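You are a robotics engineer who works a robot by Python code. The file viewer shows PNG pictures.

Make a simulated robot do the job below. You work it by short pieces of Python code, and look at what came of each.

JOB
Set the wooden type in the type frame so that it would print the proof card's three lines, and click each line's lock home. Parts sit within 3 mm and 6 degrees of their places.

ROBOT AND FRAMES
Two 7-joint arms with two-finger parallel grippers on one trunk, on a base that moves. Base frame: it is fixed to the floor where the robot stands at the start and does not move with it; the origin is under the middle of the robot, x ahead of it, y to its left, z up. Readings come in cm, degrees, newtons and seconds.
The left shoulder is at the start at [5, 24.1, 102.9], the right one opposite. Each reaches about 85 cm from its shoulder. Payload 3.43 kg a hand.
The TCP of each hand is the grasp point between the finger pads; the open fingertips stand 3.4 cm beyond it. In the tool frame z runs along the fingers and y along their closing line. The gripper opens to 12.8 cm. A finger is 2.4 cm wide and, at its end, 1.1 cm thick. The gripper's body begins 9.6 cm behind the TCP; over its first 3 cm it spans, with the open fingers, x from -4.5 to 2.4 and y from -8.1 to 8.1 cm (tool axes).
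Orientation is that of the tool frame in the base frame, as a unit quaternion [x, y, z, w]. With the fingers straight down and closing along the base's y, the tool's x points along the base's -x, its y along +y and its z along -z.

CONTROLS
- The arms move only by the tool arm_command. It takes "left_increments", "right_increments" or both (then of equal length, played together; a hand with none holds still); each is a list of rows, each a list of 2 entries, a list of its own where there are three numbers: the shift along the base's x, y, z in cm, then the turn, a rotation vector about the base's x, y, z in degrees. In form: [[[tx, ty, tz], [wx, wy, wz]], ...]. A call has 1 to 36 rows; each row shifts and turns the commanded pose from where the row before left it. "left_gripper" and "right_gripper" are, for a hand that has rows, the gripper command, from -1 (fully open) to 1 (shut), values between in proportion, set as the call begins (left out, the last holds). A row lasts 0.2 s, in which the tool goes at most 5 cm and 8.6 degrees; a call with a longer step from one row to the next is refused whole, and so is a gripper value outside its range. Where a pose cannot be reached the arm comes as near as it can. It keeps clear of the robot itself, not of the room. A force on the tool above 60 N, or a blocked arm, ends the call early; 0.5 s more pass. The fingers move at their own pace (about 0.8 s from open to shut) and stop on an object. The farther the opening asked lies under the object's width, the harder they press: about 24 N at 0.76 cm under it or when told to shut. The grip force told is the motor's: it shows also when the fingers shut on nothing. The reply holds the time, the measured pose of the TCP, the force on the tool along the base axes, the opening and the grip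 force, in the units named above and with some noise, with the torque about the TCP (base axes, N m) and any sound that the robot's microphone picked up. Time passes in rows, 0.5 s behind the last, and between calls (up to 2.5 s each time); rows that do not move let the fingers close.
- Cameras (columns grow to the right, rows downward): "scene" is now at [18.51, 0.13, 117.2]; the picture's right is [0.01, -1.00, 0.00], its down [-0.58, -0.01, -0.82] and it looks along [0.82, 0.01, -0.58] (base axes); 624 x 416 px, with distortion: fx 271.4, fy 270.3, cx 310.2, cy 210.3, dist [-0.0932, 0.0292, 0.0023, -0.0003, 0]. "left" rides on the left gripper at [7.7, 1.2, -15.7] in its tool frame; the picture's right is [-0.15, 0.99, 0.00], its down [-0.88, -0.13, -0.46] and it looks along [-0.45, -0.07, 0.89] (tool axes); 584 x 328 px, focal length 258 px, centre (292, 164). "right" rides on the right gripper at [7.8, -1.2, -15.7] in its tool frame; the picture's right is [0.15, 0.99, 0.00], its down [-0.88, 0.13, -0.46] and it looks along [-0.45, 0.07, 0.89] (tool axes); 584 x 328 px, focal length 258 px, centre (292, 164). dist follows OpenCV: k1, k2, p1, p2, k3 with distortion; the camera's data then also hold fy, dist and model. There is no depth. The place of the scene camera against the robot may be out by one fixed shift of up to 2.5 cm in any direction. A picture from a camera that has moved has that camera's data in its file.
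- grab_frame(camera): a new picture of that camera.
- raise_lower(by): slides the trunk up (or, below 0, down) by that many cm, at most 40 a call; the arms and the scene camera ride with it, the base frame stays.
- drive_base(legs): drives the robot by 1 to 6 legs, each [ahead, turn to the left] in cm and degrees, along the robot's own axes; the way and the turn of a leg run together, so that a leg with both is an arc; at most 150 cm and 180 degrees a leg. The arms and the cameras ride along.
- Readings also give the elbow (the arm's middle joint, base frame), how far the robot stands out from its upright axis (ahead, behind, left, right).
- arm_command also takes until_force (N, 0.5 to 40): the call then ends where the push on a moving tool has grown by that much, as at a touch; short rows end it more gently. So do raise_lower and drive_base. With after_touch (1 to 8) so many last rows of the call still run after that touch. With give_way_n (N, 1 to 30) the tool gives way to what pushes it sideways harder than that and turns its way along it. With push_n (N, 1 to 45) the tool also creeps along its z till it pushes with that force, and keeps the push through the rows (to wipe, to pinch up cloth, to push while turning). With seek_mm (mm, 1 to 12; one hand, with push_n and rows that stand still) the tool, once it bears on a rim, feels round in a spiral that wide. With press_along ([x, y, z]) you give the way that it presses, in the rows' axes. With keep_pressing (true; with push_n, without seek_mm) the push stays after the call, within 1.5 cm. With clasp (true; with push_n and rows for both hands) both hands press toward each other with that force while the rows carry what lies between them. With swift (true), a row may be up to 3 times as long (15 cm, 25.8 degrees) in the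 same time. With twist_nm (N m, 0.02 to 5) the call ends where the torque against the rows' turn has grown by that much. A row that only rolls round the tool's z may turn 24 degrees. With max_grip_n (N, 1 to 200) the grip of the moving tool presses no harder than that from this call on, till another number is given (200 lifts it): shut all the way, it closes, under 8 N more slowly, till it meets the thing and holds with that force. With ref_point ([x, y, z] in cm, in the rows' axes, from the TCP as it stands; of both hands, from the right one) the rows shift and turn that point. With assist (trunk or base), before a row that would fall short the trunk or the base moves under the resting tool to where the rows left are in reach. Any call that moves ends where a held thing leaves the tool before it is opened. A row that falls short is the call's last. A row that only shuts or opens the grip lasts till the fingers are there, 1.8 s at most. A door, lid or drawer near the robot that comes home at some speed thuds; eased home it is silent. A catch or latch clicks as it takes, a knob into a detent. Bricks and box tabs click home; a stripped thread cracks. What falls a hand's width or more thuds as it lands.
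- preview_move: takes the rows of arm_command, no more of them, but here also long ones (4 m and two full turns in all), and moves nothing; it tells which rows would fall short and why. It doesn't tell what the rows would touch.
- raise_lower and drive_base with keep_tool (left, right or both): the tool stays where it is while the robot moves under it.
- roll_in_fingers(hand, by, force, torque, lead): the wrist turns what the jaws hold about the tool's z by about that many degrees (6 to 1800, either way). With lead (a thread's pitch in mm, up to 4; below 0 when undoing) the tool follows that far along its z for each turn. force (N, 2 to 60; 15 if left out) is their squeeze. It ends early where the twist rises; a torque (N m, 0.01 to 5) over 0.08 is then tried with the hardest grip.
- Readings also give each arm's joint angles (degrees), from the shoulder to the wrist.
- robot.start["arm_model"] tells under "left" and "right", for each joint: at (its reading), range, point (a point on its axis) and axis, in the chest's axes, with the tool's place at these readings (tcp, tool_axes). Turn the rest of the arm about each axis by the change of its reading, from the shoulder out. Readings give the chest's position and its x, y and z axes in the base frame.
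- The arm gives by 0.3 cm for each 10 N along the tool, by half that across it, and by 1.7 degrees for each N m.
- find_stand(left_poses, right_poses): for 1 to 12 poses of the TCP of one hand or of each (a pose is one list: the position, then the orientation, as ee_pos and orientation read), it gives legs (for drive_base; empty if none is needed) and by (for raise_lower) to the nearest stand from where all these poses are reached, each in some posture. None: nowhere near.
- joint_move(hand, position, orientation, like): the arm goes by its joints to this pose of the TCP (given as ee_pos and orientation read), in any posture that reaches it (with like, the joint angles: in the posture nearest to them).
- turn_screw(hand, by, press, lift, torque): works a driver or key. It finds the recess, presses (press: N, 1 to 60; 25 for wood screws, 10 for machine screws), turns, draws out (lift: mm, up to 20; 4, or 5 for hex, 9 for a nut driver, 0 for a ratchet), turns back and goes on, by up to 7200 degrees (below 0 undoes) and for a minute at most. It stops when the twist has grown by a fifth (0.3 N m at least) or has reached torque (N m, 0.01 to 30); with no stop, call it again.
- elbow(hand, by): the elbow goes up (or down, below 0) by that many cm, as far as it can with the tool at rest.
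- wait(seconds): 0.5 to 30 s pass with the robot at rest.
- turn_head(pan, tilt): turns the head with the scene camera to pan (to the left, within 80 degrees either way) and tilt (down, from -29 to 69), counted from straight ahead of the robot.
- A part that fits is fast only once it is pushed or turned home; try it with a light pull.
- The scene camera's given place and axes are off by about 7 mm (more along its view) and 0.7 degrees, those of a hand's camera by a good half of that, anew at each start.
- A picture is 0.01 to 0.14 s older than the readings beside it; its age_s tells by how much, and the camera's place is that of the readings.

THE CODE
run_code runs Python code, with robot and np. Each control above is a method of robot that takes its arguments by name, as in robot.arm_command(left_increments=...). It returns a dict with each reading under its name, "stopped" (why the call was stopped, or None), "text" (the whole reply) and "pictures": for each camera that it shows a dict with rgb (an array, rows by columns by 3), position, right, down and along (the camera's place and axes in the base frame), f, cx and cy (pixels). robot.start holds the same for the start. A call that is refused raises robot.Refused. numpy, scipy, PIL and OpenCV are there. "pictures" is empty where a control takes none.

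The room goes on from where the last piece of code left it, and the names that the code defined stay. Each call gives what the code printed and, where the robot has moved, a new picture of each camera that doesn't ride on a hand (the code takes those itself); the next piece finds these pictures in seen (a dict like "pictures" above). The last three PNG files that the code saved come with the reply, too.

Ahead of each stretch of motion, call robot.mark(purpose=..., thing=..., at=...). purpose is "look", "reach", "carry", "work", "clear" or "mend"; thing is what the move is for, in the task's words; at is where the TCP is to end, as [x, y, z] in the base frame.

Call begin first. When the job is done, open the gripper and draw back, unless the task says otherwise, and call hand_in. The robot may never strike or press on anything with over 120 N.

Request:
begin()

```text
The code runs in /workdir/runs/start0.
time_s: 0.0
left_ee_pos: [40.46, 17.49, 106.19]
left_orientation: [-0.002, 1.0, 0.0, 0.0]
left_force: [-0.8, 0.1, -0.3]
left_torque: [0.01, 0.01, 0.01]
left_finger_gap: 12.82
left_grasp_force: 0.1
left_joint angles: [119.9, 36.3, -79.8, 92.5, 117.8, -115.2, 64.9]
left_elbow: [27.65, 40.9, 116.24]
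right_ee_pos: [42.64, -21.09, 104.82]
right_orientation: [0.001, 1.0, 0.0, 0.0]
right_force: [0.4, 0.3, -0.6]
right_torque: [0.03, -0.01, -0.04]
right_finger_gap: 12.79
right_grasp_force: 0.0
right_joint angles: [118.1, 40.3, -81.5, 91.0, -66.0, 115.2, -122.2]
right_elbow: [26.97, -42.87, 114.87]
trunk travel left (down, up): [-20.0, 20.1]
robot x, y, heading: [-0.31, 0.13, -0.1]
stands out: [47.4, 28.0, 47.5, 49.3]
chest position: [0.01, 0.01, 102.88]
chest axes: [[1.0, 0.0, 0.0], [0.0, 1.0, 0.0], [0.0, 0.0, 1.0]]
head pan, tilt: [0.6, 35.1]
at 0 s; pictures: scene
```

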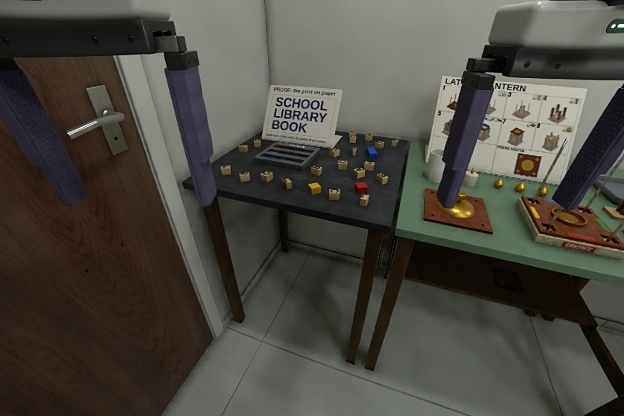

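```python
import numpy as np, cv2
from PIL import Image
print(robot.start.keys())
for k,v in robot.start.items():
    if k not in('pictures','text'): print(k, v)
p=robot.start['pictures']['scene']
print({k:v for k,v in p.items() if k!='rgb'})
im=Image.fromarray(p['rgb']).crop((170,70,430,230)).resize((1560,960),Image.LANCZOS); im.save('s0.png')
l=robot.grab_frame(camera='left'); r=robot.grab_frame(camera='right')
print(l.keys())
print(l['text'])
Image.fromarray(l['pictures']['left']['rgb']).save('l.png');Image.fromarray(r['pictures']['right']['rgb']).save('r.png')
```

```text
dict_keys(['stopped', 'text', 'time_s', 'left_ee_pos', 'left_orientation', 'left_force', 'left_torque', 'left_finger_gap', 'left_grasp_force', 'left_joint angles', 'left_elbow', 'right_ee_pos', 'right_orientation', 'right_force', 'right_torque', 'right_finger_gap', 'right_grasp_force', 'right_joint angles', 'right_elbow', 'trunk travel left (down, up)', 'robot x, y, heading', 'stands out', 'chest position', 'chest axes', 'head pan, tilt', 'pictures', 'arm_model'])
stopped None
time_s 0.0
left_ee_pos [40.46, 17.49, 106.19]
left_orientation [-0.002, 1.0, 0.0, 0.0]
left_force [-0.8, 0.1, -0.3]
left_torque [0.01, 0.01, 0.01]
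left_finger_gap 12.82
left_grasp_force 0.1
left_joint angles [119.9, 36.3, -79.8, 92.5, 117.8, -115.2, 64.9]
left_elbow [27.65, 40.9, 116.24]
right_ee_pos [42.64, -21.09, 104.82]
right_orientation [0.001, 1.0, 0.0, 0.0]
right_force [0.4, 0.3, -0.6]
right_torque [0.03, -0.01, -0.04]
right_finger_gap 12.79
right_grasp_force 0.0
right_joint angles [118.1, 40.3, -81.5, 91.0, -66.0, 115.2, -122.2]
right_elbow [26.97, -42.87, 114.87]
trunk travel left (down, up) [-20.0, 20.1]
robot x, y, heading [-0.31, 0.13, -0.1]
stands out [47.4, 28.0, 47.5, 49.3]
chest position [0.01, 0.01, 102.88]
chest axes [[1.0, 0.0, 0.0], [0.0, 1.0, 0.0], [0.0, 0.0, 1.0]]
head pan, tilt [0.6, 35.1]
arm_model {'left': {'at': [119.92, 36.3, -79.81, 92.53, 117.78, -115.17, 64.92], 'range': [[-66.0, 170.0], [-23.0, 147.0], [-147.0, 147.0], [2.0, 144.0], [-164.0, 164.0], [-115.0, 115.0], [-172.0, 172.0]], 'point': [[5.0, 17.68, 0.0], [5.0, 24.12, 0.0], [11.5, 29.62, 3.74], [27.49, 40.88, 13.35], [32.62, 34.14, 18.28], [40.49, 17.44, 26.97], [40.48, 17.43, 21.47]], 'axis': [[0.0, -1.0, 0.0], [-0.4988, 0.0, 0.8667], [-0.6985, -0.592, -0.402], [0.5818, -0.1426, -0.8008], [-0.3855, 0.8185, -0.4259], [-0.9048, -0.4259, 0.0005], [0.0002, 0.0008, 1.0]], 'slides': [False, False, False, False, False, False, False], 'tcp': [40.48, 17.42, 3.37], 'tool_axes': [[-1.0, -0.0021, 0.0002], [-0.0021, 1.0, -0.0008], [-0.0002, -0.0008, -1.0]]}, 'right': {'at': [118.13, 40.32, -81.51, 91.03, -66.04, 115.16, -122.21], 'range': [[-66.0, 170.0], [-23.0, 147.0], [-147.0, 147.0], [2.0, 144.0], [-164.0, 164.0], [-115.0, 115.0], [-172.0, 172.0]], 'point': [[5.0, -17.67, 0.0], [5.0, -24.11, 0.0], [11.25, -30.13, 3.34], [26.83, -42.67, 12.01], [32.83, -36.58, 16.83], [42.68, -20.97, 25.5], [42.68, -20.97, 20.0]], 'axis': [[0.0, -1.0, 0.0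], [0.4715, 0.0, -0.8819], [0.6724, -0.6471, 0.3595], [-0.5505, -0.1125, 0.8272], [0.4827, 0.7655, 0.4254], [-0.846, 0.5332, 0.0004], [-0.0002, 0.0004, -1.0]], 'slides': [False, False, False, False, False, False, False], 'tcp': [42.67, -20.96, 1.9], 'tool_axes': [[-1.0, 0.0002, 0.0002], [0.0002, 1.0, 0.0004], [-0.0002, 0.0004, -1.0]]}}
{'position': array([ 18.51,   0.13, 117.2 ]), 'right': array([ 0.0111, -0.9999,  0.    ]), 'down': array([-0.5755, -0.0064, -0.8178]), 'along': array([ 0.8177,  0.0091, -0.5755]), 'f': 271.4, 'cx': 310.2, 'cy': 210.3, 'fy': 270.3, 'dist': array([-0.0932,  0.0292,  0.0023, -0.0003,  0.    ]), 'model': 'radial', 'age_s': 0.051}
dict_keys(['stopped', 'text', 'taken', 'pictures'])
taken
at 0 s; pictures: s0.png, l.png, r.png
```

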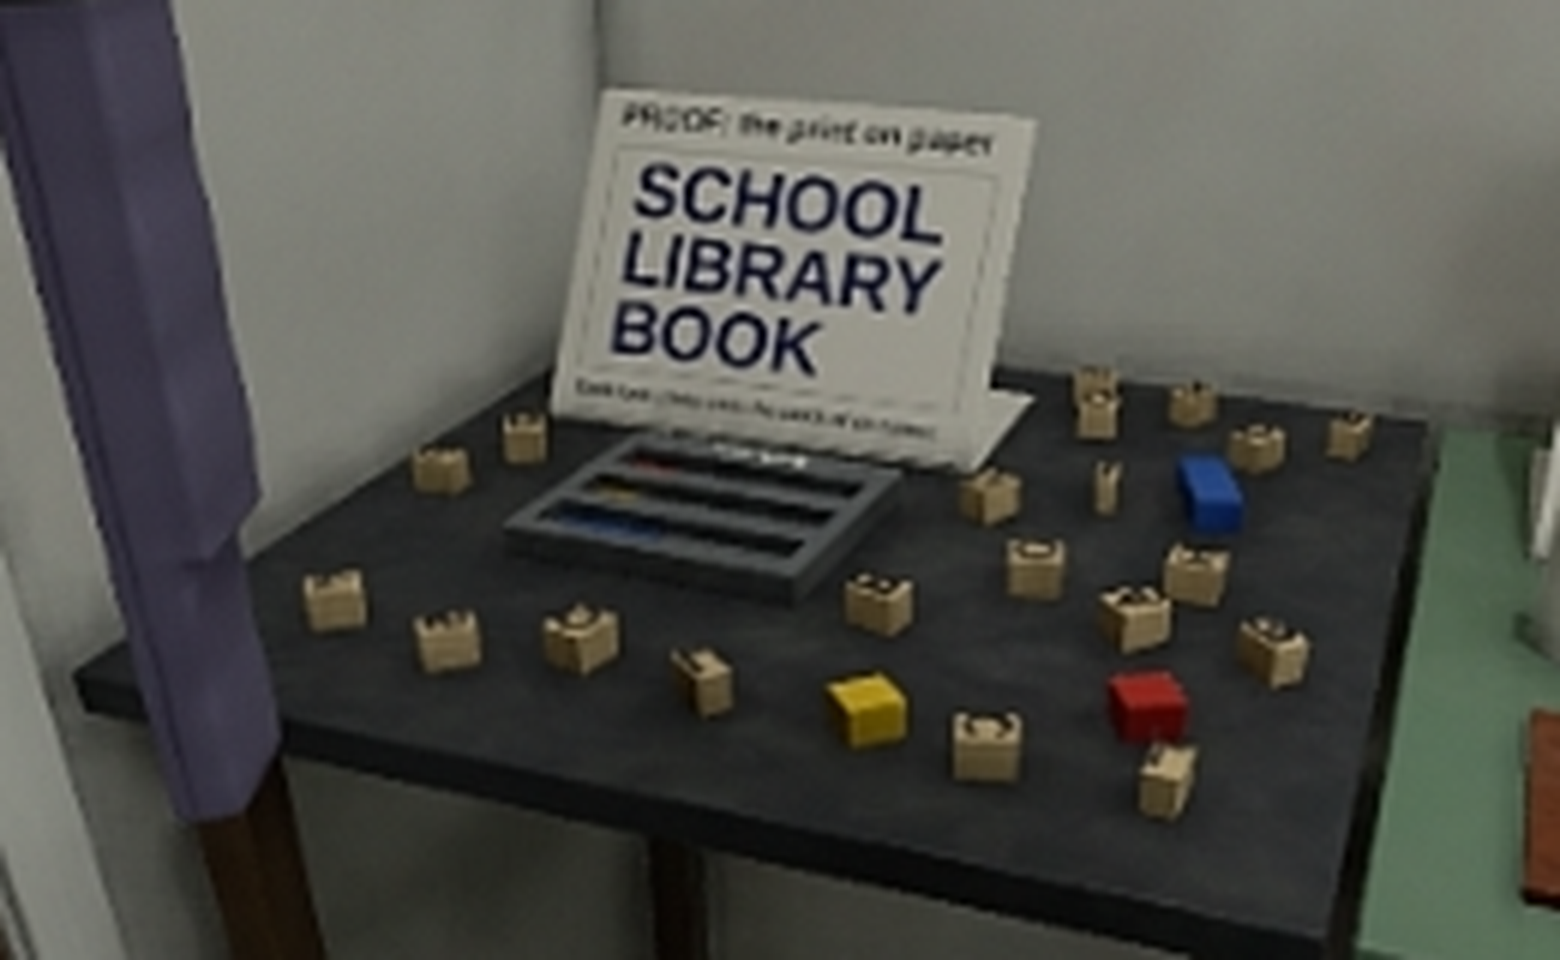

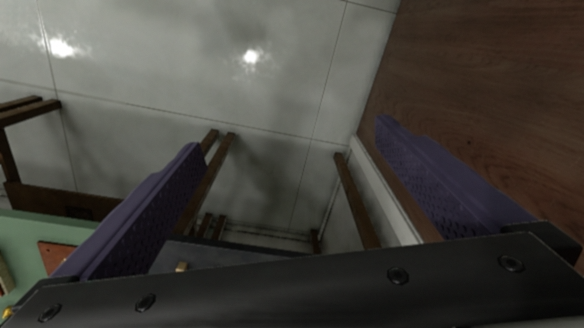

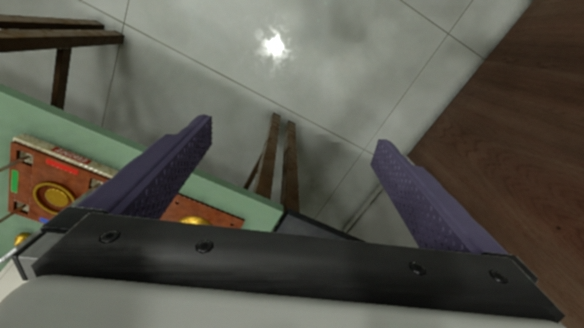

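```python
from scipy.spatial.transform import Rotation as Rot
def ray(p,u,v):
    if 'dist' in p and p.get('dist') is not None:
        K=np.array([[p['f'],0,p['cx']],[0,p.get('fy',p['f']),p['cy']],[0,0,1.]])
        x,y=cv2.undistortPoints(np.array([[[u,v]]],float),K,np.array(p['dist'],float))[0,0]
    else:
        x=(u-p['cx'])/p['f']; y=(v-p['cy'])/p['f']
    d=np.array(p['along'])+x*np.array(p['right'])+y*np.array(p['down'])
    return d/np.linalg.norm(d)
def onz(p,u,v,z):
    d=ray(p,u,v); o=np.array(p['position']); return o+d*(z-o[2])/d[2]
def proj(p,P):
    P=np.atleast_2d(np.array(P,float))-np.array(p['position'])
    x=P@np.array(p['right']);y=P@np.array(p['down']);z=P@np.array(p['along'])
    x=x/z;y=y/z
    if 'dist' in p and p.get('dist') is not None:
        k1,k2,p1,p2,k3=p['dist']; r2=x*x+y*y; s=1+k1*r2+k2*r2**2+k3*r2**3
        x,y=x*s+2*p1*x*y+p2*(r2+2*x*x), y*s+p1*(r2+2*y*y)+2*p2*x*y
    return np.stack([p['cx']+p['f']*x,p['cy']+p.get('fy',p['f'])*y],-1)
def tri(obs):
    A=np.zeros((3,3));b=np.zeros(3)
    for p,u,v in obs:
        d=ray(p,u,v);M=np.eye(3)-np.outer(d,d);A+=M;b+=M@np.array(p['position'])
    X=np.linalg.solve(A,b)
    return X,[np.round(proj(p,X)[0]-[u,v],1) for p,u,v in obs]
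S0=robot.start['pictures']['scene']; L0=l['pictures']['left']; R0=r['pictures']['right']
for nm,(u,v) in dict(legFR=(351,363),legFL=(239,322),legBL=(285,251),greenleg=(370,370),wallfloor1=(218,336),wallfloor2=(92,414),wall3=(275,255)).items():
    print(nm,onz(S0,u,v,0).round(1))
for z in (70,75,80):
    print(z,[onz(S0,u,v,z).round(1) for u,v in [(183,182),(392,226),(408,141),(258,157),(302,166),(320,148),(275,142)]])
print(tri([(S0,392,226),(R0,285,211)]))
print(tri([(S0,392,226),(L0,166,241)]))
Image.fromarray(S0['rgb']).resize((1872,1248),Image.LANCZOS).save('s0.png')
```

```text
legFR [ 72.7 -16.5   0. ]
legFL [91.5 35.   0. ]
legBL [140.9  17.1   0. ]
greenleg [ 69.8 -24.2   0. ]
wallfloor1 [84.  43.2  0. ]
wallfloor2 [51.2 82.4  0. ]
wall3 [137.3  22.9   0. ]
70 [array([103.1,  47.4,  70. ]), array([ 78.1, -22.2,  70. ]), array([145.5, -46.5,  70. ]), array([124.8,  23.5,  70. ]), array([116.1,   4.5,  70. ]), array([135.,  -3.,  70.]), array([142.4,  18.3,  70. ])]
75 [array([94.2, 42.4, 75. ]), array([ 71.8, -19.9,  75. ]), array([132.1, -41.5,  75. ]), array([113.6,  21. ,  75. ]), array([105.8,   4. ,  75. ]), array([122.6,  -2.7,  75. ]), array([129.3,  16.4,  75. ])]
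80 [array([85.2, 37.4, 80. ]), array([ 65.5, -17.5,  80. ]), array([118.6, -36.6,  80. ]), array([102.3,  18.5,  80. ]), array([95.4,  3.5, 80. ]), array([110.3,  -2.4,  80. ]), array([116.1,  14.5,  80. ])]
(array([ 67.61346779, -18.52404377,  78.03085051]), [array([0.8, 1. ]), array([0.7, 1.3])])
(array([ 76.51075178, -21.54709632,  71.09886743]), [array([-0.4,  0.6]), array([-0.5,  0.6])])
at 0 s; pictures: s0.png
```

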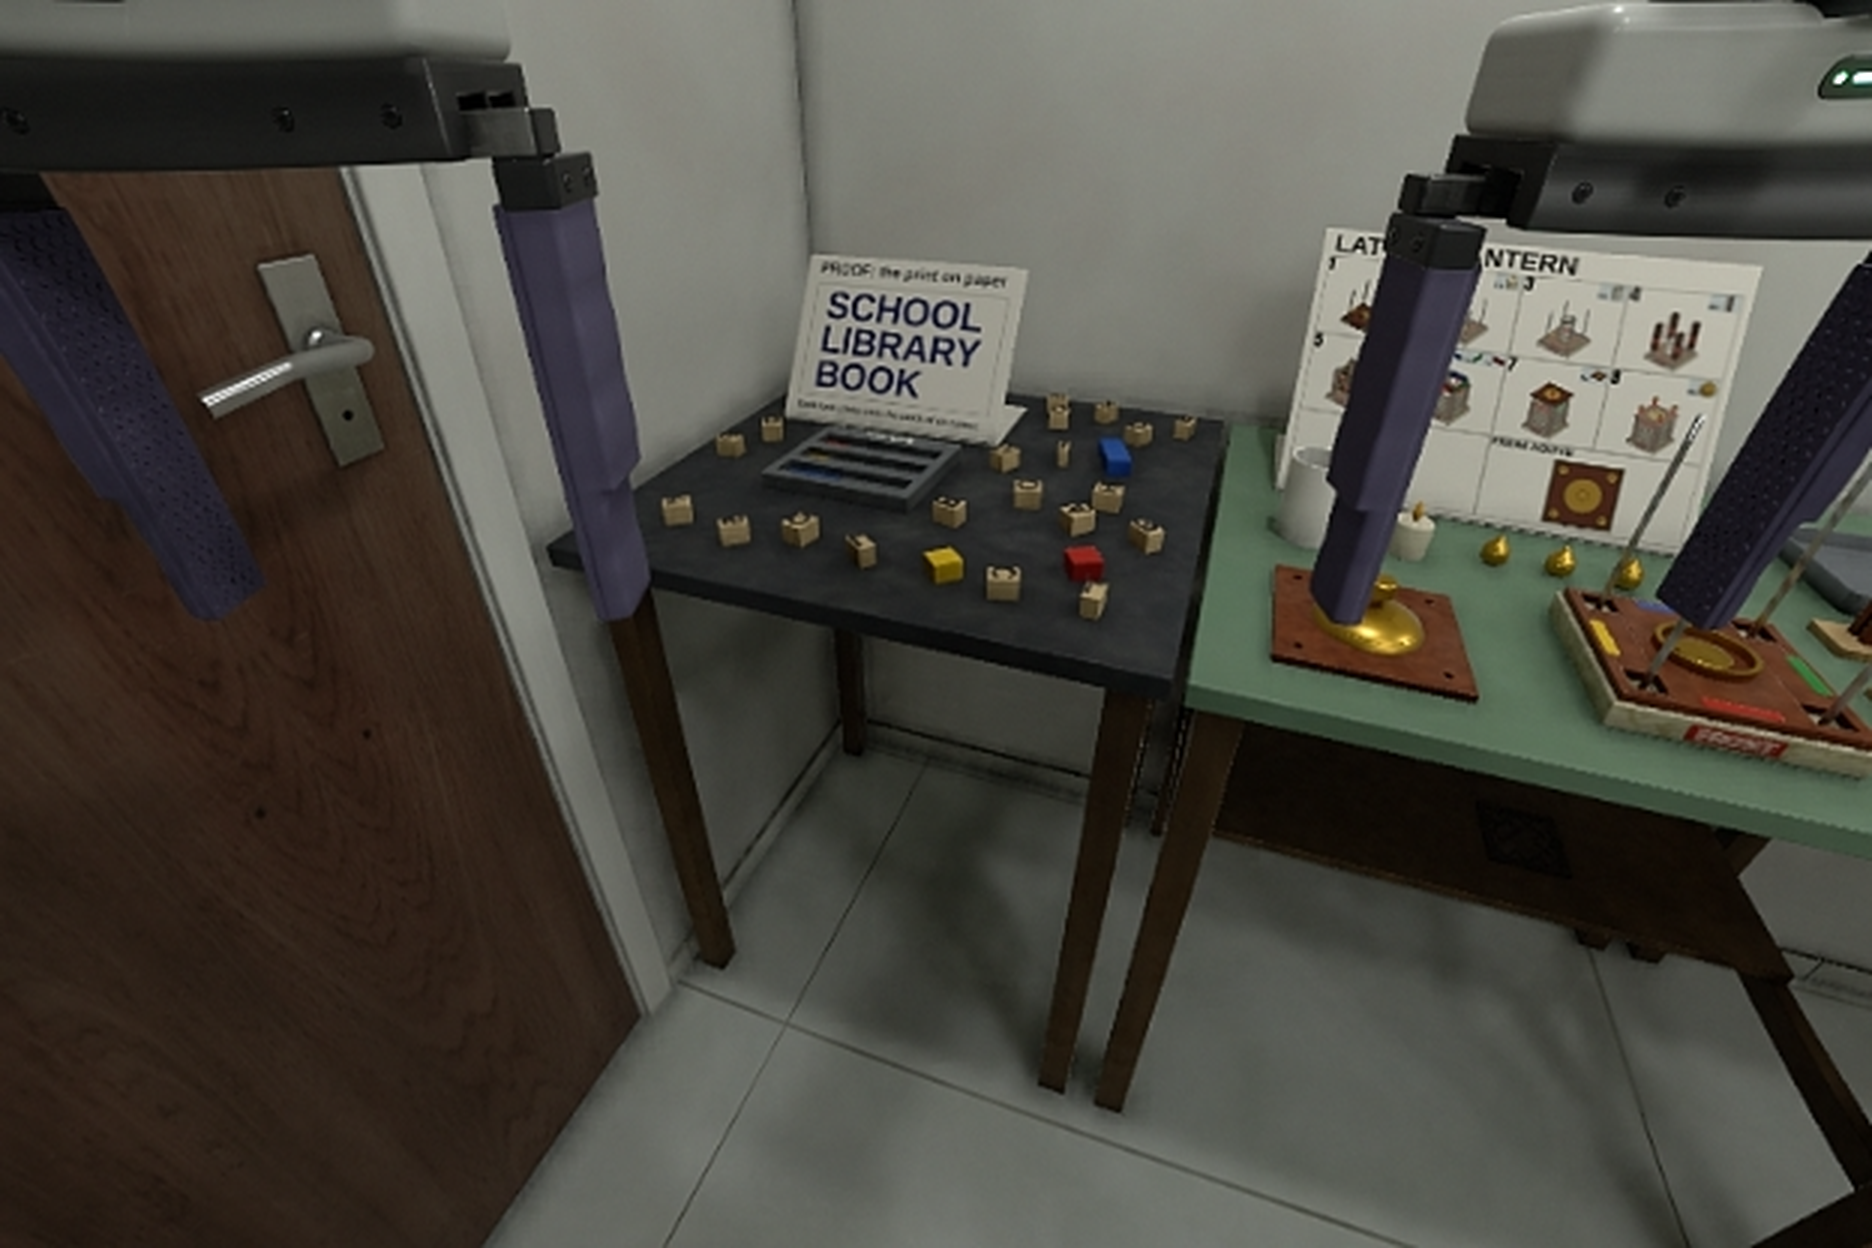

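```python
ZT=75.5
O=onz(S0,392,226,ZT)[:2]; Lc=onz(S0,183,182,ZT)[:2]
yt=(Lc-O)/np.linalg.norm(Lc-O); xt=np.array([yt[1],-yt[0]])
print(O,Lc,np.degrees(np.arctan2(xt[1],xt[0])))
def T(P): P=np.array(P)[:2]-O; return np.array([P@xt,P@yt])
pcs=[(525,435),(442,470),(335,600),(447,640),(581,638),(703,680),(880,602),(990,495),(1036,568),(1106,488),(1097,415),(1095,380),(1192,405),(1257,447),(1349,435),(1197,575),(1136,618),(1274,650),(986,745),(1168,780),(868,708),(1149,707),(1211,492)]
P0=[]
for a,b in pcs:
    P=onz(S0,170+a/6-.42,70+b/6-.42,ZT+1.3); P0.append(P); print((a,b),P.round(1),T(P).round(1))
for nm,(a,b) in dict(fFL=(505,525),fFR=(797,580),fBR=(903,467),fBL=(632,435),cardL=(552,418),cardR=(975,472),cardBR=(1035,400),tBR=(1428,425)).items():
    P=onz(S0,170+a/6-.42,70+b/6-.42,ZT+(1.5 if nm[0]=='f' else 0)); print(nm,P.round(1),T(P).round(1))
for nm,(u,v) in dict(legFR=(351,363),legFL=(239,322),legBL=(285,251),greenleg=(370,370),wallfloor1=(218,336),wallfloor2=(161,415),wall3=(275,255),jamb=(223,329)).items():
    print(nm,T(onz(S0,u,v,0)).round(1))
print('robot',T([0,0]))
def qdown(yaw): return (Rot.from_euler('z',yaw,degrees=True)*Rot.from_quat([0,1,0,0])).as_quat()
def W(X,Y,z): p=O+X*xt+Y*yt; return [p[0],p[1],z]
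for hand in('left','right'):
  for pts in ([(25,36),(38,36),(25,52),(38,52)],[(25,36),(38,52),(55,8),(10,8),(10,55)]):
    try:
        a=robot.find_stand(**{hand+'_poses':[W(X,Y,80)+list(qdown(-20)) for X,Y in pts]}); print(hand,a['text'])
    except Exception as e: print(hand,e)
```

```text
[ 71.20031748 -19.62704812] [93.27965352 41.89757465] -19.74153525397079
(525, 435) [124.5  23.1  76.8] [35.8 58.2]
(442, 470) [118.3  27.5  76.8] [28.4 60.2]
(335, 600) [99.4 29.4 76.8] [10.  55.6]
(447, 640) [94.6 22.  76.8] [ 8.  47.1]
(581, 638) [94.8 14.9 76.8] [10.6 40.5]
(703, 680) [90.3  8.  76.8] [ 8.6 32.5]
(880, 602) [99.2 -1.  76.8] [20. 27.]
(990, 495) [114.2  -8.   76.8] [36.6 25.5]
(1036, 568) [103.7  -9.9  76.8] [27.3 20.1]
(1106, 488) [115.6 -15.4  76.8] [40.3 18.9]
(1097, 415) [128.8 -16.4  76.8] [53.1 22.4]
(1095, 380) [136.2 -17.2  76.8] [60.4 24.3]
(1192, 405) [131.1 -23.5  76.8] [57.7 16.5]
(1257, 447) [123.1 -26.6  76.8] [51.2 10.9]
(1349, 435) [125.6 -33.5  76.8] [55.9  5.3]
(1197, 575) [103.  -19.1  76.8] [29.7 11.2]
(1136, 618) [ 97.5 -14.8  76.8] [23.1 13.4]
(1274, 650) [ 94.  -21.6  76.8] [22.1  5.8]
(986, 745) [84.2 -5.9 76.8] [ 7.6 17.3]
(1168, 780) [ 81.2 -14.1  76.8] [7.6 8.6]
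(868, 708) [87.6 -0.3 76.8] [ 8.9 23.7]
(1149, 707) [ 87.9 -14.1  76.8] [13.9 10.8]
(1211, 492) [115.1 -22.1  76.8] [42.2 12.6]
fFL [109.   21.6  77. ] [21.7 51.5]
fFR [101.5   3.7  77. ] [20.6 32.2]
fBR [118.3  -2.6  77. ] [38.6 31.9]
fBL [123.9  15.7  77. ] [37.7 51. ]
cardL [131.3  22.5  75.5] [42.4 59.9]
cardR [121.2  -7.5  75.5] [43.  28.3]
cardBR [135.4 -12.7  75.5] [58.1 28.2]
tBR [131.5 -41.1  75.5] [63.9  0.2]
legFR [0.4 3.4]
legFL [ 0.6 58.3]
legBL [53.2 58.1]
greenleg [ 0.2 -4.7]
wallfloor1 [-9.2 63.5]
wallfloor2 [-43.9  64.7]
wall3 [47.9 62.4]
jamb [-5.3 63.4]
robot [-73.64516342  -5.57639056]
left legs: [[0.0, 8.1], [53.03, 0.0], [0.0, -68.1]]
by: 0.0
left legs: None
by: None
right legs: [[0.0, 23.2], [57.12, 0.0], [0.0, 36.8]]
by: 0.0
right legs: [[0.0, 14.0], [61.85, 0.0], [0.0, 46.0]]
by: -10.0
at 0 s; pictures: scene
```

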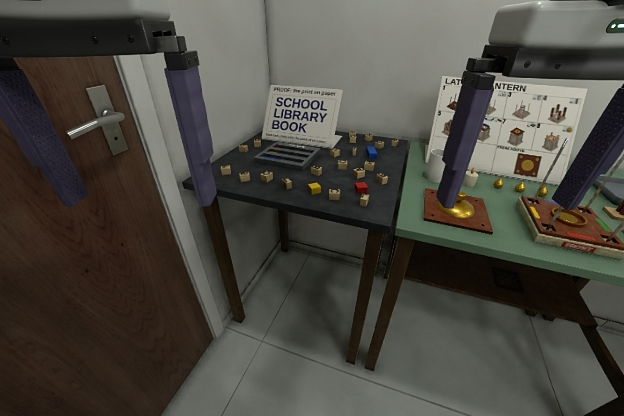

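```python
robot.mark(purpose='look',thing='the floor between the robot and the table',at=robot.start['right_ee_pos'])
a=robot.turn_head(pan=0,tilt=62)
print(a['text'])
S1=a['pictures']['scene'] if a['pictures'] else robot.grab_frame(camera='scene')['pictures']['scene']
print({k:v for k,v in S1.items() if k!='rgb'})
Image.fromarray(S1['rgb']).resize((1248,832),Image.LANCZOS).save('s1.png')
```

```text
time_s: 1.3
left_ee_pos: [40.46, 17.49, 106.2]
left_orientation: [-0.002, 1.0, -0.001, 0.0]
left_force: [-0.1, 0.3, -0.5]
left_torque: [0.03, 0.03, -0.01]
left_finger_gap: 12.82
left_grasp_force: 0.0
left_joint angles: [119.9, 36.3, -79.8, 92.5, 117.8, -115.2, 64.9]
left_elbow: [27.65, 40.9, 116.24]
right_ee_pos: [42.64, -21.09, 104.82]
right_orientation: [0.001, 1.0, 0.0, 0.0]
right_force: [-0.2, 0.9, -0.1]
right_torque: [-0.01, -0.01, 0.01]
right_finger_gap: 12.79
right_grasp_force: 0.0
right_joint angles: [118.1, 40.3, -81.5, 91.0, -66.0, 115.2, -122.2]
right_elbow: [26.97, -42.87, 114.87]
trunk travel left (down, up): [-20.0, 20.1]
robot x, y, heading: [-0.31, 0.13, -0.1]
stands out: [47.4, 28.0, 47.5, 49.3]
chest position: [0.01, 0.01, 102.88]
chest axes: [[1.0, 0.0, 0.0], [0.0, 1.0, 0.0], [0.0, 0.0, 1.0]]
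head pan, tilt: [0.1, 62.0]
{'position': array([1.4990e+01, 1.0000e-02, 1.1255e+02]), 'right': array([ 0.0017, -1.    ,  0.    ]), 'down': array([-0.8828, -0.0015, -0.4698]), 'along': array([ 4.698e-01,  8.000e-04, -8.828e-01]), 'f': 271.4, 'cx': 310.2, 'cy': 210.3, 'fy': 270.3, 'dist': array([-0.0932,  0.0292,  0.0023, -0.0003,  0.    ]), 'model': 'radial', 'age_s': 0.029}
at 1 s; pictures: scene, s1.png
```

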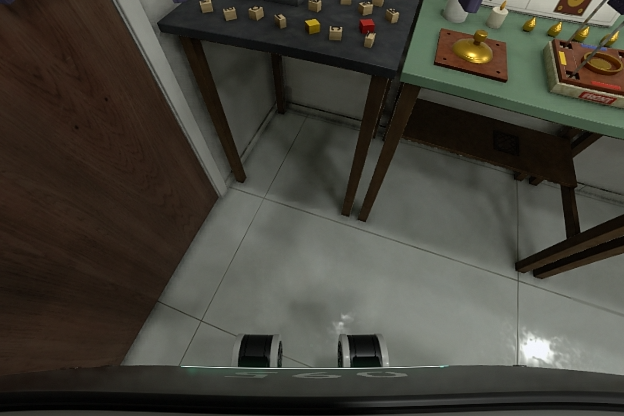

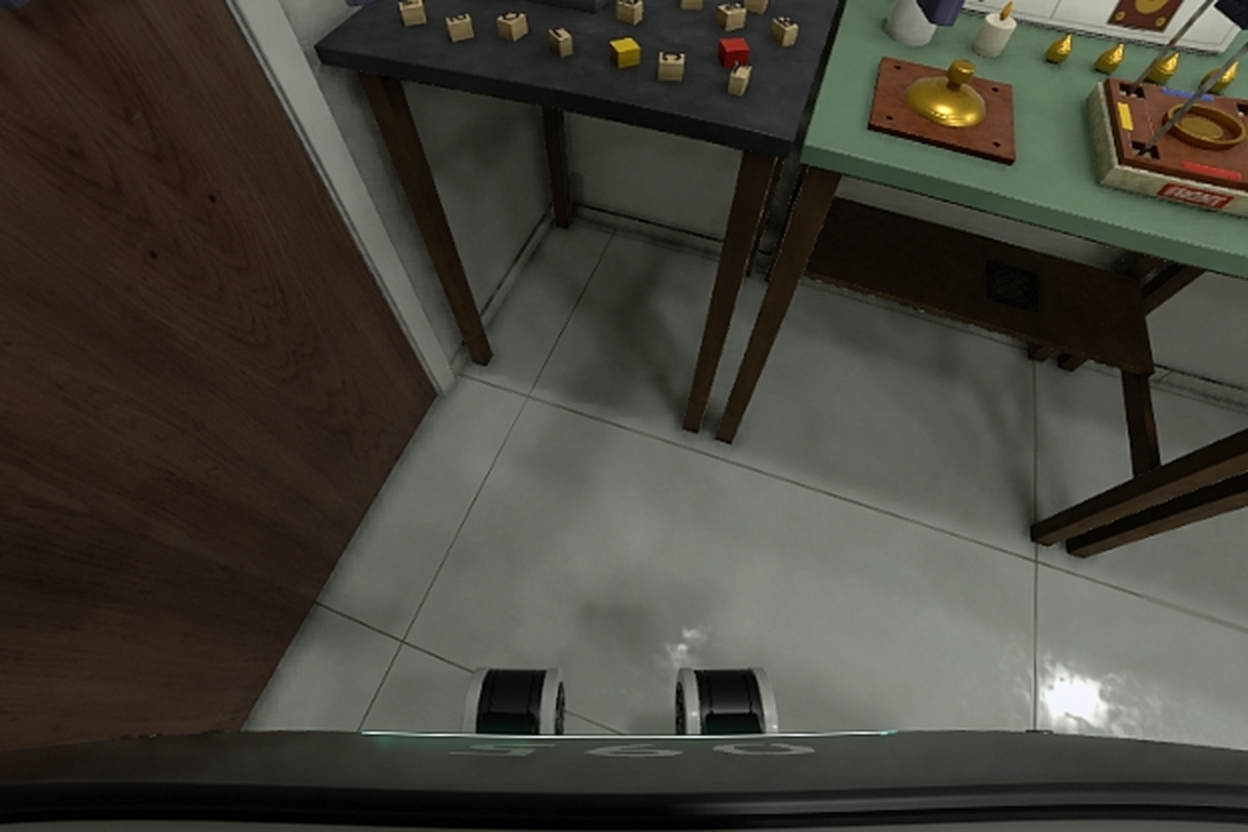

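```python
print(tri([(S0,391.5,226),(S1,396,70)]), tri([(S0,183,181.5),(S1,157.5,23)]))
for nm,(u,v) in dict(legFR=(346,215.5),legFL=(241,182),legBL=(281,113),greenleg=(362.5,220.5),wall1=(219,197),wall2=(122,365),gl2=(518,271)).items():
    print(nm,onz(S1,u,v,0).round(1))
AM=robot.start['arm_model']
def fk(hand,q):
    m=AM[hand]; R=np.eye(3); t=np.zeros(3); pts=[]
    for i in range(7):
        p=np.array(m['point'][i]); ax=np.array(m['axis'][i]); ax=ax/np.linalg.norm(ax)
        pts.append(R@p+t)
        Ri=Rot.from_rotvec(ax*np.radians(q[i]-m['at'][i])).as_matrix()
        t=R@(p-Ri@p)+t; R=R@Ri
    return R@np.array(m['tcp'])+t, R@np.array(m['tool_axes']).T, np.array(pts)
from scipy.optimize import least_squares
def ik(hand,pos,Rm,q0,wreg=0.002,elb=None):
    rg=np.array(AM[hand]['range'],float)
    def f(q):
        p,R,pts=fk(hand,q)
        r=[p-pos,20*Rot.from_matrix(R@Rm.T).as_rotvec(),wreg*(q-q0)]
        if elb is not None: r.append(0.02*(pts[3]-elb))
        return np.concatenate(r)
    s=least_squares(f,np.clip(q0,rg[:,0]+1e-3,rg[:,1]-1e-3),bounds=(rg[:,0],rg[:,1]),max_nfev=60)
    p,R,pts=fk(hand,s.x)
    return s.x,np.linalg.norm(p-pos),np.degrees(np.linalg.norm(Rot.from_matrix(R@Rm.T).as_rotvec())),pts
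def Rdown(yaw): return Rot.from_quat(qdown(yaw)).as_matrix()
import time;t0=time.time()
for dz in(-10,-20,-30,-40):
    print('tcp below shoulder',dz)
    for ang in (-40,0,30,60):
        row=[]
        for d in (15,20,25,30,40,50,55,58,60,62):
            pos=np.array([5+d*np.cos(np.radians(ang)),-24.1+d*np.sin(np.radians(ang)),dz])
            q,e,ea,pts=ik('right',pos,Rdown(ang+60),np.array([60,50,-60,80,-66,90,-60.]))
            row.append(f"{d}:{'ok' if e<.2 and ea<1 else '--'}")
        print(ang,' '.join(row))
print(time.time()-t0)
```

```text
(array([ 73.91497781, -20.40811114,  73.34442912]), [array([-0.4,  0. ]), array([ 0.4, -0. ])]) (array([97.38015834, 44.15519053, 73.40827553]), [array([-0.1, -0. ]), array([0.1, 0. ])])
legFR [ 72.2 -16.6   0. ]
legFL [91.  34.8  0. ]
legBL [140.4  17.5  -0. ]
greenleg [ 69.6 -24.1   0. ]
wall1 [82.2 44.6  0. ]
wall2 [ 8.7 70.9  0. ]
gl2 [ 44.9 -91.4   0. ]
tcp below shoulder -10
-40 15:-- 20:ok 25:ok 30:ok 40:-- 50:-- 55:-- 58:-- 60:-- 62:--
0 15:-- 20:ok 25:ok 30:ok 40:-- 50:-- 55:-- 58:-- 60:-- 62:--
30 15:-- 20:ok 25:ok 30:ok 40:ok 50:ok 55:ok 58:ok 60:ok 62:--
60 15:-- 20:ok 25:ok 30:ok 40:ok 50:ok 55:-- 58:-- 60:-- 62:--
tcp below shoulder -20
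-40 15:-- 20:-- 25:ok 30:ok 40:-- 50:-- 55:-- 58:-- 60:-- 62:--
0 15:-- 20:-- 25:ok 30:ok 40:-- 50:-- 55:-- 58:-- 60:-- 62:--
30 15:-- 20:-- 25:ok 30:ok 40:ok 50:ok 55:ok 58:ok 60:ok 62:--
60 15:-- 20:-- 25:ok 30:ok 40:ok 50:ok 55:-- 58:-- 60:-- 62:--
tcp below shoulder -30
-40 15:-- 20:-- 25:ok 30:ok 40:-- 50:-- 55:-- 58:-- 60:-- 62:--
0 15:-- 20:-- 25:ok 30:ok 40:-- 50:-- 55:-- 58:-- 60:-- 62:--
30 15:-- 20:-- 25:-- 30:-- 40:ok 50:ok 55:ok 58:ok 60:ok 62:--
60 15:-- 20:-- 25:-- 30:-- 40:ok 50:ok 55:-- 58:-- 60:-- 62:--
tcp below shoulder -40
-40 15:-- 20:ok 25:ok 30:ok 40:-- 50:-- 55:-- 58:-- 60:-- 62:--
0 15:-- 20:ok 25:ok 30:ok 40:-- 50:-- 55:-- 58:-- 60:-- 62:--
30 15:-- 20:ok 25:ok 30:ok 40:ok 50:ok 55:ok 58:ok 60:-- 62:--
60 15:-- 20:ok 25:ok 30:ok 40:ok 50:ok 55:-- 58:-- 60:-- 62:--
27.17853569984436
at 1 s; pictures: none, as the robot has not moved
```

```python
def rod(ax,a):
    K=np.array([[0,-ax[2],ax[1]],[ax[2],0,-ax[0]],[-ax[1],ax[0],0]]); return np.eye(3)+np.sin(a)*K+(1-np.cos(a))*K@K
MM={h:(np.array(AM[h]['point']),np.array([np.array(a)/np.linalg.norm(a) for a in AM[h]['axis']]),np.array(AM[h]['at']),np.array(AM[h]['range'],float),np.array(AM[h]['tcp']),np.array(AM[h]['tool_axes']).T) for h in('left','right')}
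def fk2(hand,q):
    P,A,at,rg,tcp,ta=MM[hand]; R=np.eye(3); t=np.zeros(3); pts=np.zeros((7,3)); axs=np.zeros((7,3))
    for i in range(7):
        pts[i]=R@P[i]+t; axs[i]=R@A[i]
        Ri=rod(A[i],np.radians(q[i]-at[i])); t=R@(P[i]-Ri@P[i])+t; R=R@Ri
    return R@tcp+t,R@ta,pts,axs
def rv(R): return cv2.Rodrigues(R)[0].ravel()
def ik2(hand,pos,Rm,q0,it=80):
    rg=MM[hand][3]; q=np.clip(np.array(q0,float),rg[:,0],rg[:,1])
    for k in range(it):
        p,R,pts,axs=fk2(hand,q)
        e=np.concatenate([pos-p,25*rv(Rm@R.T)])
        if np.linalg.norm(e)<0.03: break
        J=np.concatenate([np.cross(axs,p-pts).T,25*axs.T])
        free=np.ones(7)
        for _ in range(3):
            Jf=J*free; dq=np.degrees(Jf.T@np.linalg.solve(Jf@Jf.T+4*np.eye(6),e))
            bad=((q<=rg[:,0]+1e-6)&(dq<0))|((q>=rg[:,1]-1e-6)&(dq>0))
            if not bad.any(): break
            free[bad]=0
        dq*=min(1,20/np.abs(dq).max()) if np.abs(dq).max()>0 else 0
        q=np.clip(q+dq,rg[:,0],rg[:,1])
    return q,np.linalg.norm(e),pts
t0=time.time()
qs=np.array(AM['right']['at'])
for dz in(-10,-20,-30,-40):
    print('tcp below shoulder',dz)
    for ang in (-40,0,30,60):
        row=[]
        for d in (15,20,25,30,40,50,55,58,60,62):
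            pos=np.array([5+d*np.cos(np.radians(ang)),-24.1+d*np.sin(np.radians(ang)),dz])
            ok=None
            for yaw in (0,90,-90):
                q,e,pts=ik2('right',pos,Rdown(ang+yaw),qs)
                if e<.2: ok=q;break
            row.append(f"{d}:{'ok' if ok is not None else '--'}")
        print(ang,' '.join(row))
print(time.time()-t0)
for yaw in(0,45,90,-45,-90):
    q,e,pts=ik2('right',np.array([48,-5,-22.]),Rdown(yaw),qs); print(yaw,q.round(0),round(e,2),pts[3].round(0))
for p,(u,v),xy in((S1,(378,77),(72.2,-16.6)),(S1,(190,38),(91,34.8)),(S0,(375,231),(72.7,-16.5))):
    d=ray(p,u,v);o=p['position'];s=((np.array(xy)-o[:2])@d[:2])/(d[:2]@d[:2]);print(o+s*d)
```

```text
tcp below shoulder -10
-40 15:-- 20:ok 25:ok 30:ok 40:ok 50:ok 55:ok 58:ok 60:-- 62:--
0 15:-- 20:ok 25:ok 30:ok 40:ok 50:ok 55:ok 58:ok 60:-- 62:--
30 15:-- 20:ok 25:ok 30:ok 40:ok 50:ok 55:ok 58:ok 60:-- 62:--
60 15:-- 20:ok 25:ok 30:ok 40:ok 50:ok 55:-- 58:-- 60:-- 62:--
tcp below shoulder -20
-40 15:-- 20:-- 25:ok 30:ok 40:ok 50:ok 55:ok 58:ok 60:ok 62:--
0 15:-- 20:-- 25:ok 30:ok 40:ok 50:ok 55:ok 58:ok 60:ok 62:--
30 15:-- 20:-- 25:ok 30:ok 40:ok 50:ok 55:ok 58:ok 60:ok 62:--
60 15:-- 20:-- 25:ok 30:ok 40:ok 50:ok 55:-- 58:-- 60:-- 62:--
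tcp below shoulder -30
-40 15:-- 20:-- 25:ok 30:ok 40:ok 50:ok 55:ok 58:ok 60:ok 62:--
0 15:-- 20:-- 25:ok 30:ok 40:ok 50:ok 55:ok 58:ok 60:ok 62:--
30 15:-- 20:-- 25:ok 30:ok 40:ok 50:ok 55:ok 58:ok 60:ok 62:--
60 15:-- 20:-- 25:ok 30:ok 40:ok 50:ok 55:-- 58:-- 60:-- 62:--
tcp below shoulder -40
-40 15:-- 20:ok 25:ok 30:ok 40:ok 50:ok 55:ok 58:ok 60:-- 62:--
0 15:-- 20:ok 25:ok 30:ok 40:ok 50:ok 55:ok 58:ok 60:-- 62:--
30 15:-- 20:ok 25:ok 30:ok 40:ok 50:ok 55:ok 58:ok 60:-- 62:--
60 15:-- 20:ok 25:ok 30:ok 40:ok 50:ok 55:-- 58:-- 60:-- 62:--
11.341681957244873
0 [  96.   18.  -95.   87.  -84.   87. -112.] 0.0 [ 35. -32.   3.]
45 [  93.   19.  -91.   87.  -87.   90. -157.] 0.0 [ 35. -32.   1.]
90 [ 101.   27. -101.  103.  -96.   83. -172.] 12.0 [ 32. -34.  13.]
-45 [ 98.  18. -99.  87. -82.  85. -67.] 0.0 [ 35. -32.   4.]
-90 [ 101.   18. -102.   87.  -79.   82.  -23.] 0.01 [ 35. -32.   5.]
[ 72.37660195 -15.96562183  72.38446029]
[91.47891885 33.71309737 71.8681178 ]
[ 72.82790138 -16.07118352  72.52391944]
at 1 s; pictures: none, as the robot has not moved
```

```python
def onY(p,u,v,Y):
    d=ray(p,u,v);o=np.array(p['position']);s=(Y-T(o)[1])/(d[:2]@yt);P=o+s*d;return np.r_[T(P),P[2]].round(1)
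print('plate',onY(S0,87,88,64.5),onY(S0,127,150,64.5),'boss',onY(S0,106,116,64),'handle',onY(S0,122,117,58.5),onY(S0,69,135,58.5))
H0=np.degrees(np.arctan2(xt[1],xt[0]))
def stand_of(legs,x=-0.31,y=0.13,h=-0.1):
    for a,t in legs:
        if abs(t)<1e-6: x+=a*np.cos(np.radians(h));y+=a*np.sin(np.radians(h))
        else:
            r=a/np.radians(t); x+=r*(np.sin(np.radians(h+t))-np.sin(np.radians(h))); y-=r*(np.cos(np.radians(h+t))-np.cos(np.radians(h)))
        h+=t
    return T([x,y]).round(1),round(h-H0,1)
t0=time.time()
for hand in('right','left'):
  for pts in ([(60,24)],[(60,24),(35,48)],[(56,5),(60,24),(35,48),(24,34)],[(8,8),(35,48),(8,24)],[(8,8),(35,48),(8,24),(52,11)],[(64,30)],[(45,45)]):
    try:
        a=robot.find_stand(**{hand+'_poses':[W(X,Y,80)+list(qdown(H0-90 if hand=='right' else H0+90)) for X,Y in pts]})
        print(hand,pts,a['legs'],a['by'],stand_of(a['legs']) if a['legs'] else None)
    except Exception as e: print(hand,e)
print(time.time()-t0)
```

```text
plate [-18.1  64.5 107.9] [-14.7  64.5  92.6] boss [-16.9  64.  101.7] handle [-17.   58.5 101.9] [-28.3  58.5 101.8]
right [(60, 24)] None None None
right [(60, 24), (35, 48)] None None None
right [(56, 5), (60, 24), (35, 48), (24, 34)] None None None
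right [(8, 8), (35, 48), (8, 24)] [[0.0, 15.9], [54.6, 0.0], [0.0, 44.1]] 20.0 (array([-29.6,  26.2]), np.float64(79.6))
right [(8, 8), (35, 48), (8, 24), (52, 11)] None None None
right [(64, 30)] None None None
right [(45, 45)] [[0.0, 14.0], [61.85, 0.0], [0.0, 46.0]] -10.0 (array([-22.5,  28.7]), np.float64(79.6))
left [(60, 24)] None None None
left [(60, 24), (35, 48)] None None None
left [(56, 5), (60, 24), (35, 48), (24, 34)] None None None
left [(8, 8), (35, 48), (8, 24)] [[0.0, 14.0], [61.85, 0.0], [0.0, -44.0]] 0.0 (array([-22.5,  28.7]), np.float64(-10.4))
left [(8, 8), (35, 48), (8, 24), (52, 11)] None None None
left [(64, 30)] None None None
left [(45, 45)] [[0.0, 14.0], [61.85, 0.0], [0.0, -104.0]] -10.0 (array([-22.5,  28.7]), np.float64(-70.4))
6.476125955581665
at 1 s; pictures: scene
```

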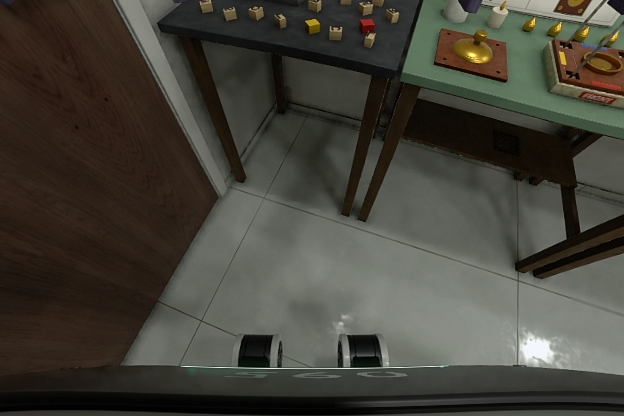

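```python
for q in ([0,0,0,2,0,0,0],[-25,8,0,45,0,0,0],[-25,8,0,45,0,0,90],[-25,8,0,45,90,0,0],[-35,8,0,60,90,-20,0],[-35,8,0,60,90,0,65],[-35,8,-15,60,90,0,65],[-30,8,0,45,90,0,90]):
    p,R,pts,axs=fk2('left',q); print(q,'tcp',p.round(1),'elbow',pts[3].round(1),'wrist',pts[5].round(1),'x',R[:,0].round(2),'z',R[:,2].round(2))
```

```text
[0, 0, 0, 2, 0, 0, 0] tcp [  6.9  24.1 -84.6] elbow [  7.   24.1 -31. ] wrist [  6.   24.1 -61. ] x [-1.    0.   -0.03] z [ 0.03  0.   -1.  ]
[-25, 8, 0, 45, 0, 0, 0] tcp [ 10.5  33.9 -79.4] elbow [ -6.2  28.4 -28.7] wrist [  2.3  31.6 -57.3] x [-0.94  0.1  -0.34] z [ 0.34  0.1  -0.93]
[-25, 8, 0, 45, 0, 0, 90] tcp [ 10.4  33.9 -79.4] elbow [ -6.2  28.4 -28.7] wrist [  2.3  31.6 -57.3] x [-0.06 -0.99 -0.13] z [ 0.34  0.1  -0.93]
[-25, 8, 0, 45, 90, 0, 0] tcp [ 10.5  33.9 -79.4] elbow [ -6.2  28.4 -28.7] wrist [  2.3  31.6 -57.3] x [-0.06 -0.99 -0.13] z [ 0.34  0.1  -0.93]
[-35, 8, 0, 60, 90, -20, 0] tcp [  8.8  24.3 -75.1] elbow [-11.   28.4 -26.3] wrist [ -0.   30.8 -54.2] x [-0.22 -0.95  0.2 ] z [ 0.37 -0.27 -0.89]
[-35, 8, 0, 60, 90, 0, 65] tcp [ 10.   32.4 -75.5] elbow [-11.   28.4 -26.3] wrist [ -0.   30.8 -54.2] x [ 0.78 -0.53  0.33] z [ 0.43  0.07 -0.9 ]
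[-35, 8, -15, 60, 90, 0, 65] tcp [  7.7  20.3 -76. ] elbow [-11.1  27.9 -26.3] wrist [ -1.3  23.8 -54.5] x [ 0.67 -0.63  0.39] z [ 0.38 -0.15 -0.91]
[-30, 8, 0, 45, 90, 0, 90] tcp [  3.5  33.9 -79.5] elbow [ -8.6  28.4 -27.6] wrist [ -2.7  31.6 -56.9] x [ 0.96 -0.1   0.25] z [ 0.26  0.1  -0.96]
at 1 s; pictures: none, as the robot has not moved
```

```python
def show(a,keys=('time_s','right_ee_pos','right_orientation','right_force','right_finger_gap','right_grasp_force','right_joint angles','right_elbow','robot x, y, heading','chest position','stands out')):
    print('stopped:',a['stopped'],{k:a.get(k) for k in keys})
    for ln in a['text'].split('\n'):
        if ln.split(':')[0] not in robot.start: print('  >>',ln)
robot.mark(purpose='reach',thing='the table with the type: trunk up and left arm out of the way',at=[42.6,-21.1,119.8])
a=robot.raise_lower(by=15); show(a)
ql=[-55,8,0,90,90,0,0]
p,R,pts,axs=fk2('left',ql); pos=p+np.array(a['chest position']); print(pos,pts[3])
a=robot.joint_move(hand='left',position=pos.round(2).tolist(),orientation=Rot.from_matrix(R).as_quat().round(4).tolist(),like=ql)
print(a['text'])
```

```text
stopped: None {'time_s': 3.8, 'right_ee_pos': [42.69, -21.1, 119.68], 'right_orientation': [0.001, 1.0, 0.0, 0.0], 'right_force': [0.2, -0.6, -0.2], 'right_finger_gap': 12.79, 'right_grasp_force': 0.1, 'right_joint angles': [118.3, 40.3, -81.7, 90.9, -65.9, 115.2, -122.3], 'right_elbow': [26.97, -42.57, 129.7], 'robot x, y, heading': [-0.31, 0.13, -0.1], 'chest position': [0.1, -0.03, 117.63], 'stands out': [47.4, 28.0, 47.5, 49.3]}
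[10.22183953 28.68626138 53.34431283] [-18.99957566  28.42658283 -19.24484519]
Traceback (most recent call last):
  File "code9", line 10, in <module>
    a=robot.joint_move(hand='left',position=pos.round(2).tolist(),orientation=Rot.from_matrix(R).as_quat().round(4).tolist(),like=ql)
Refused: it found no way there; nothing moved
at 4 s; pictures: scene
```

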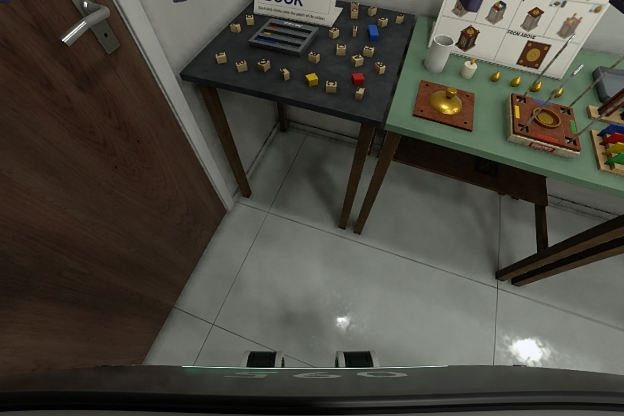

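```python
S2=seen['scene']
Image.fromarray(S2['rgb']).crop((160,0,440,140)).resize((1680,840),Image.LANCZOS).save('s2.png')
print(tri([(S0,391.5,226),(S1,396,70),(S2,384,121)]), tri([(S0,183,181.5),(S1,157.5,23),(S2,181,73.5)]))
print('wheels',tri([(S1,258,335),(S2,262,352)]),tri([(S1,364,335),(S2,355,352)]), onz(S1,232,360,8),onz(S1,389,360,8))
CH=np.array(a['chest position'])
def rows_from(poses):
    return [[(poses[i+1][0]-poses[i][0]).tolist(),np.degrees(rv(poses[i+1][1]@poses[i][1].T)).tolist()] for i in range(len(poses)-1)]
q0=np.array(a['left_joint angles'])
for ql in ([-55,8,0,90,90,0,0],[-30,12,0,60,90,0,0],[-20,12,0,50,90,-20,30]):
    n=30
    poses=[fk2('left',q0+(np.array(ql)-q0)*s)[:2] for s in np.linspace(0,1,n+1)]
    rows=rows_from(poses)
    print(ql,np.abs([np.linalg.norm(r[0]) for r in rows]).max(),np.abs([np.linalg.norm(r[1]) for r in rows]).max(),[ (p+CH).round(0).tolist() for p,R in poses[::6]])
    print(robot.preview_move(left_increments=rows)['text'])
```

```text
(array([ 68.90967229, -18.86126162,  76.831537  ]), [array([0.5, 1.6]), array([ 1.5, -0.6]), array([-1.5, -1. ])]) (array([87.895658  , 38.92238908, 78.2094177 ]), [array([0.1, 1.3]), array([ 0.1, -1.2]), array([-0.5, -0.5])])
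wheels (array([ 15.25174089,   3.25346562, 100.3954887 ]), [array([-26.8,   8.3]), array([12.2, -4. ])]) (array([15.39947962, -4.11028017, 94.42070231]), [array([13.5,  8.4]), array([-7.4, -4.8])]) [11.87625378 27.00140331  8.        ] [ 11.94603753 -27.2327067    8.        ]
[-55, 8, 0, 90, 90, 0, 0] 7.052981198963635 8.327257564892601 [[41.0, 17.0, 121.0], [43.0, 4.0, 108.0], [44.0, -5.0, 99.0], [47.0, -4.0, 87.0], [39.0, 9.0, 67.0], [10.0, 29.0, 53.0]]
left hand would fall short: row 27, 28, 29, 30 (row 27: the arm would meet the robot's body; short by 3.9 cm and 5.0 degrees; the last pose is in reach with the trunk moved by -5.0 cm; with assist the robot looks for a place from which the rows are in reach)
[-30, 12, 0, 60, 90, 0, 0] 7.6359721144070996 7.735461861001204 [[41.0, 17.0, 121.0], [47.0, 5.0, 112.0], [54.0, -0.0, 103.0], [59.0, 4.0, 86.0], [50.0, 18.0, 61.0], [17.0, 36.0, 43.0]]
every row is in reach
[-20, 12, 0, 50, 90, -20, 30] 7.224416815277906 6.77445660229104 [[41.0, 17.0, 121.0], [47.0, 7.0, 113.0], [54.0, 2.0, 103.0], [59.0, 5.0, 86.0], [51.0, 16.0, 62.0], [21.0, 30.0, 41.0]]
every row is in reach
at 4 s; pictures: scene, s2.png
```

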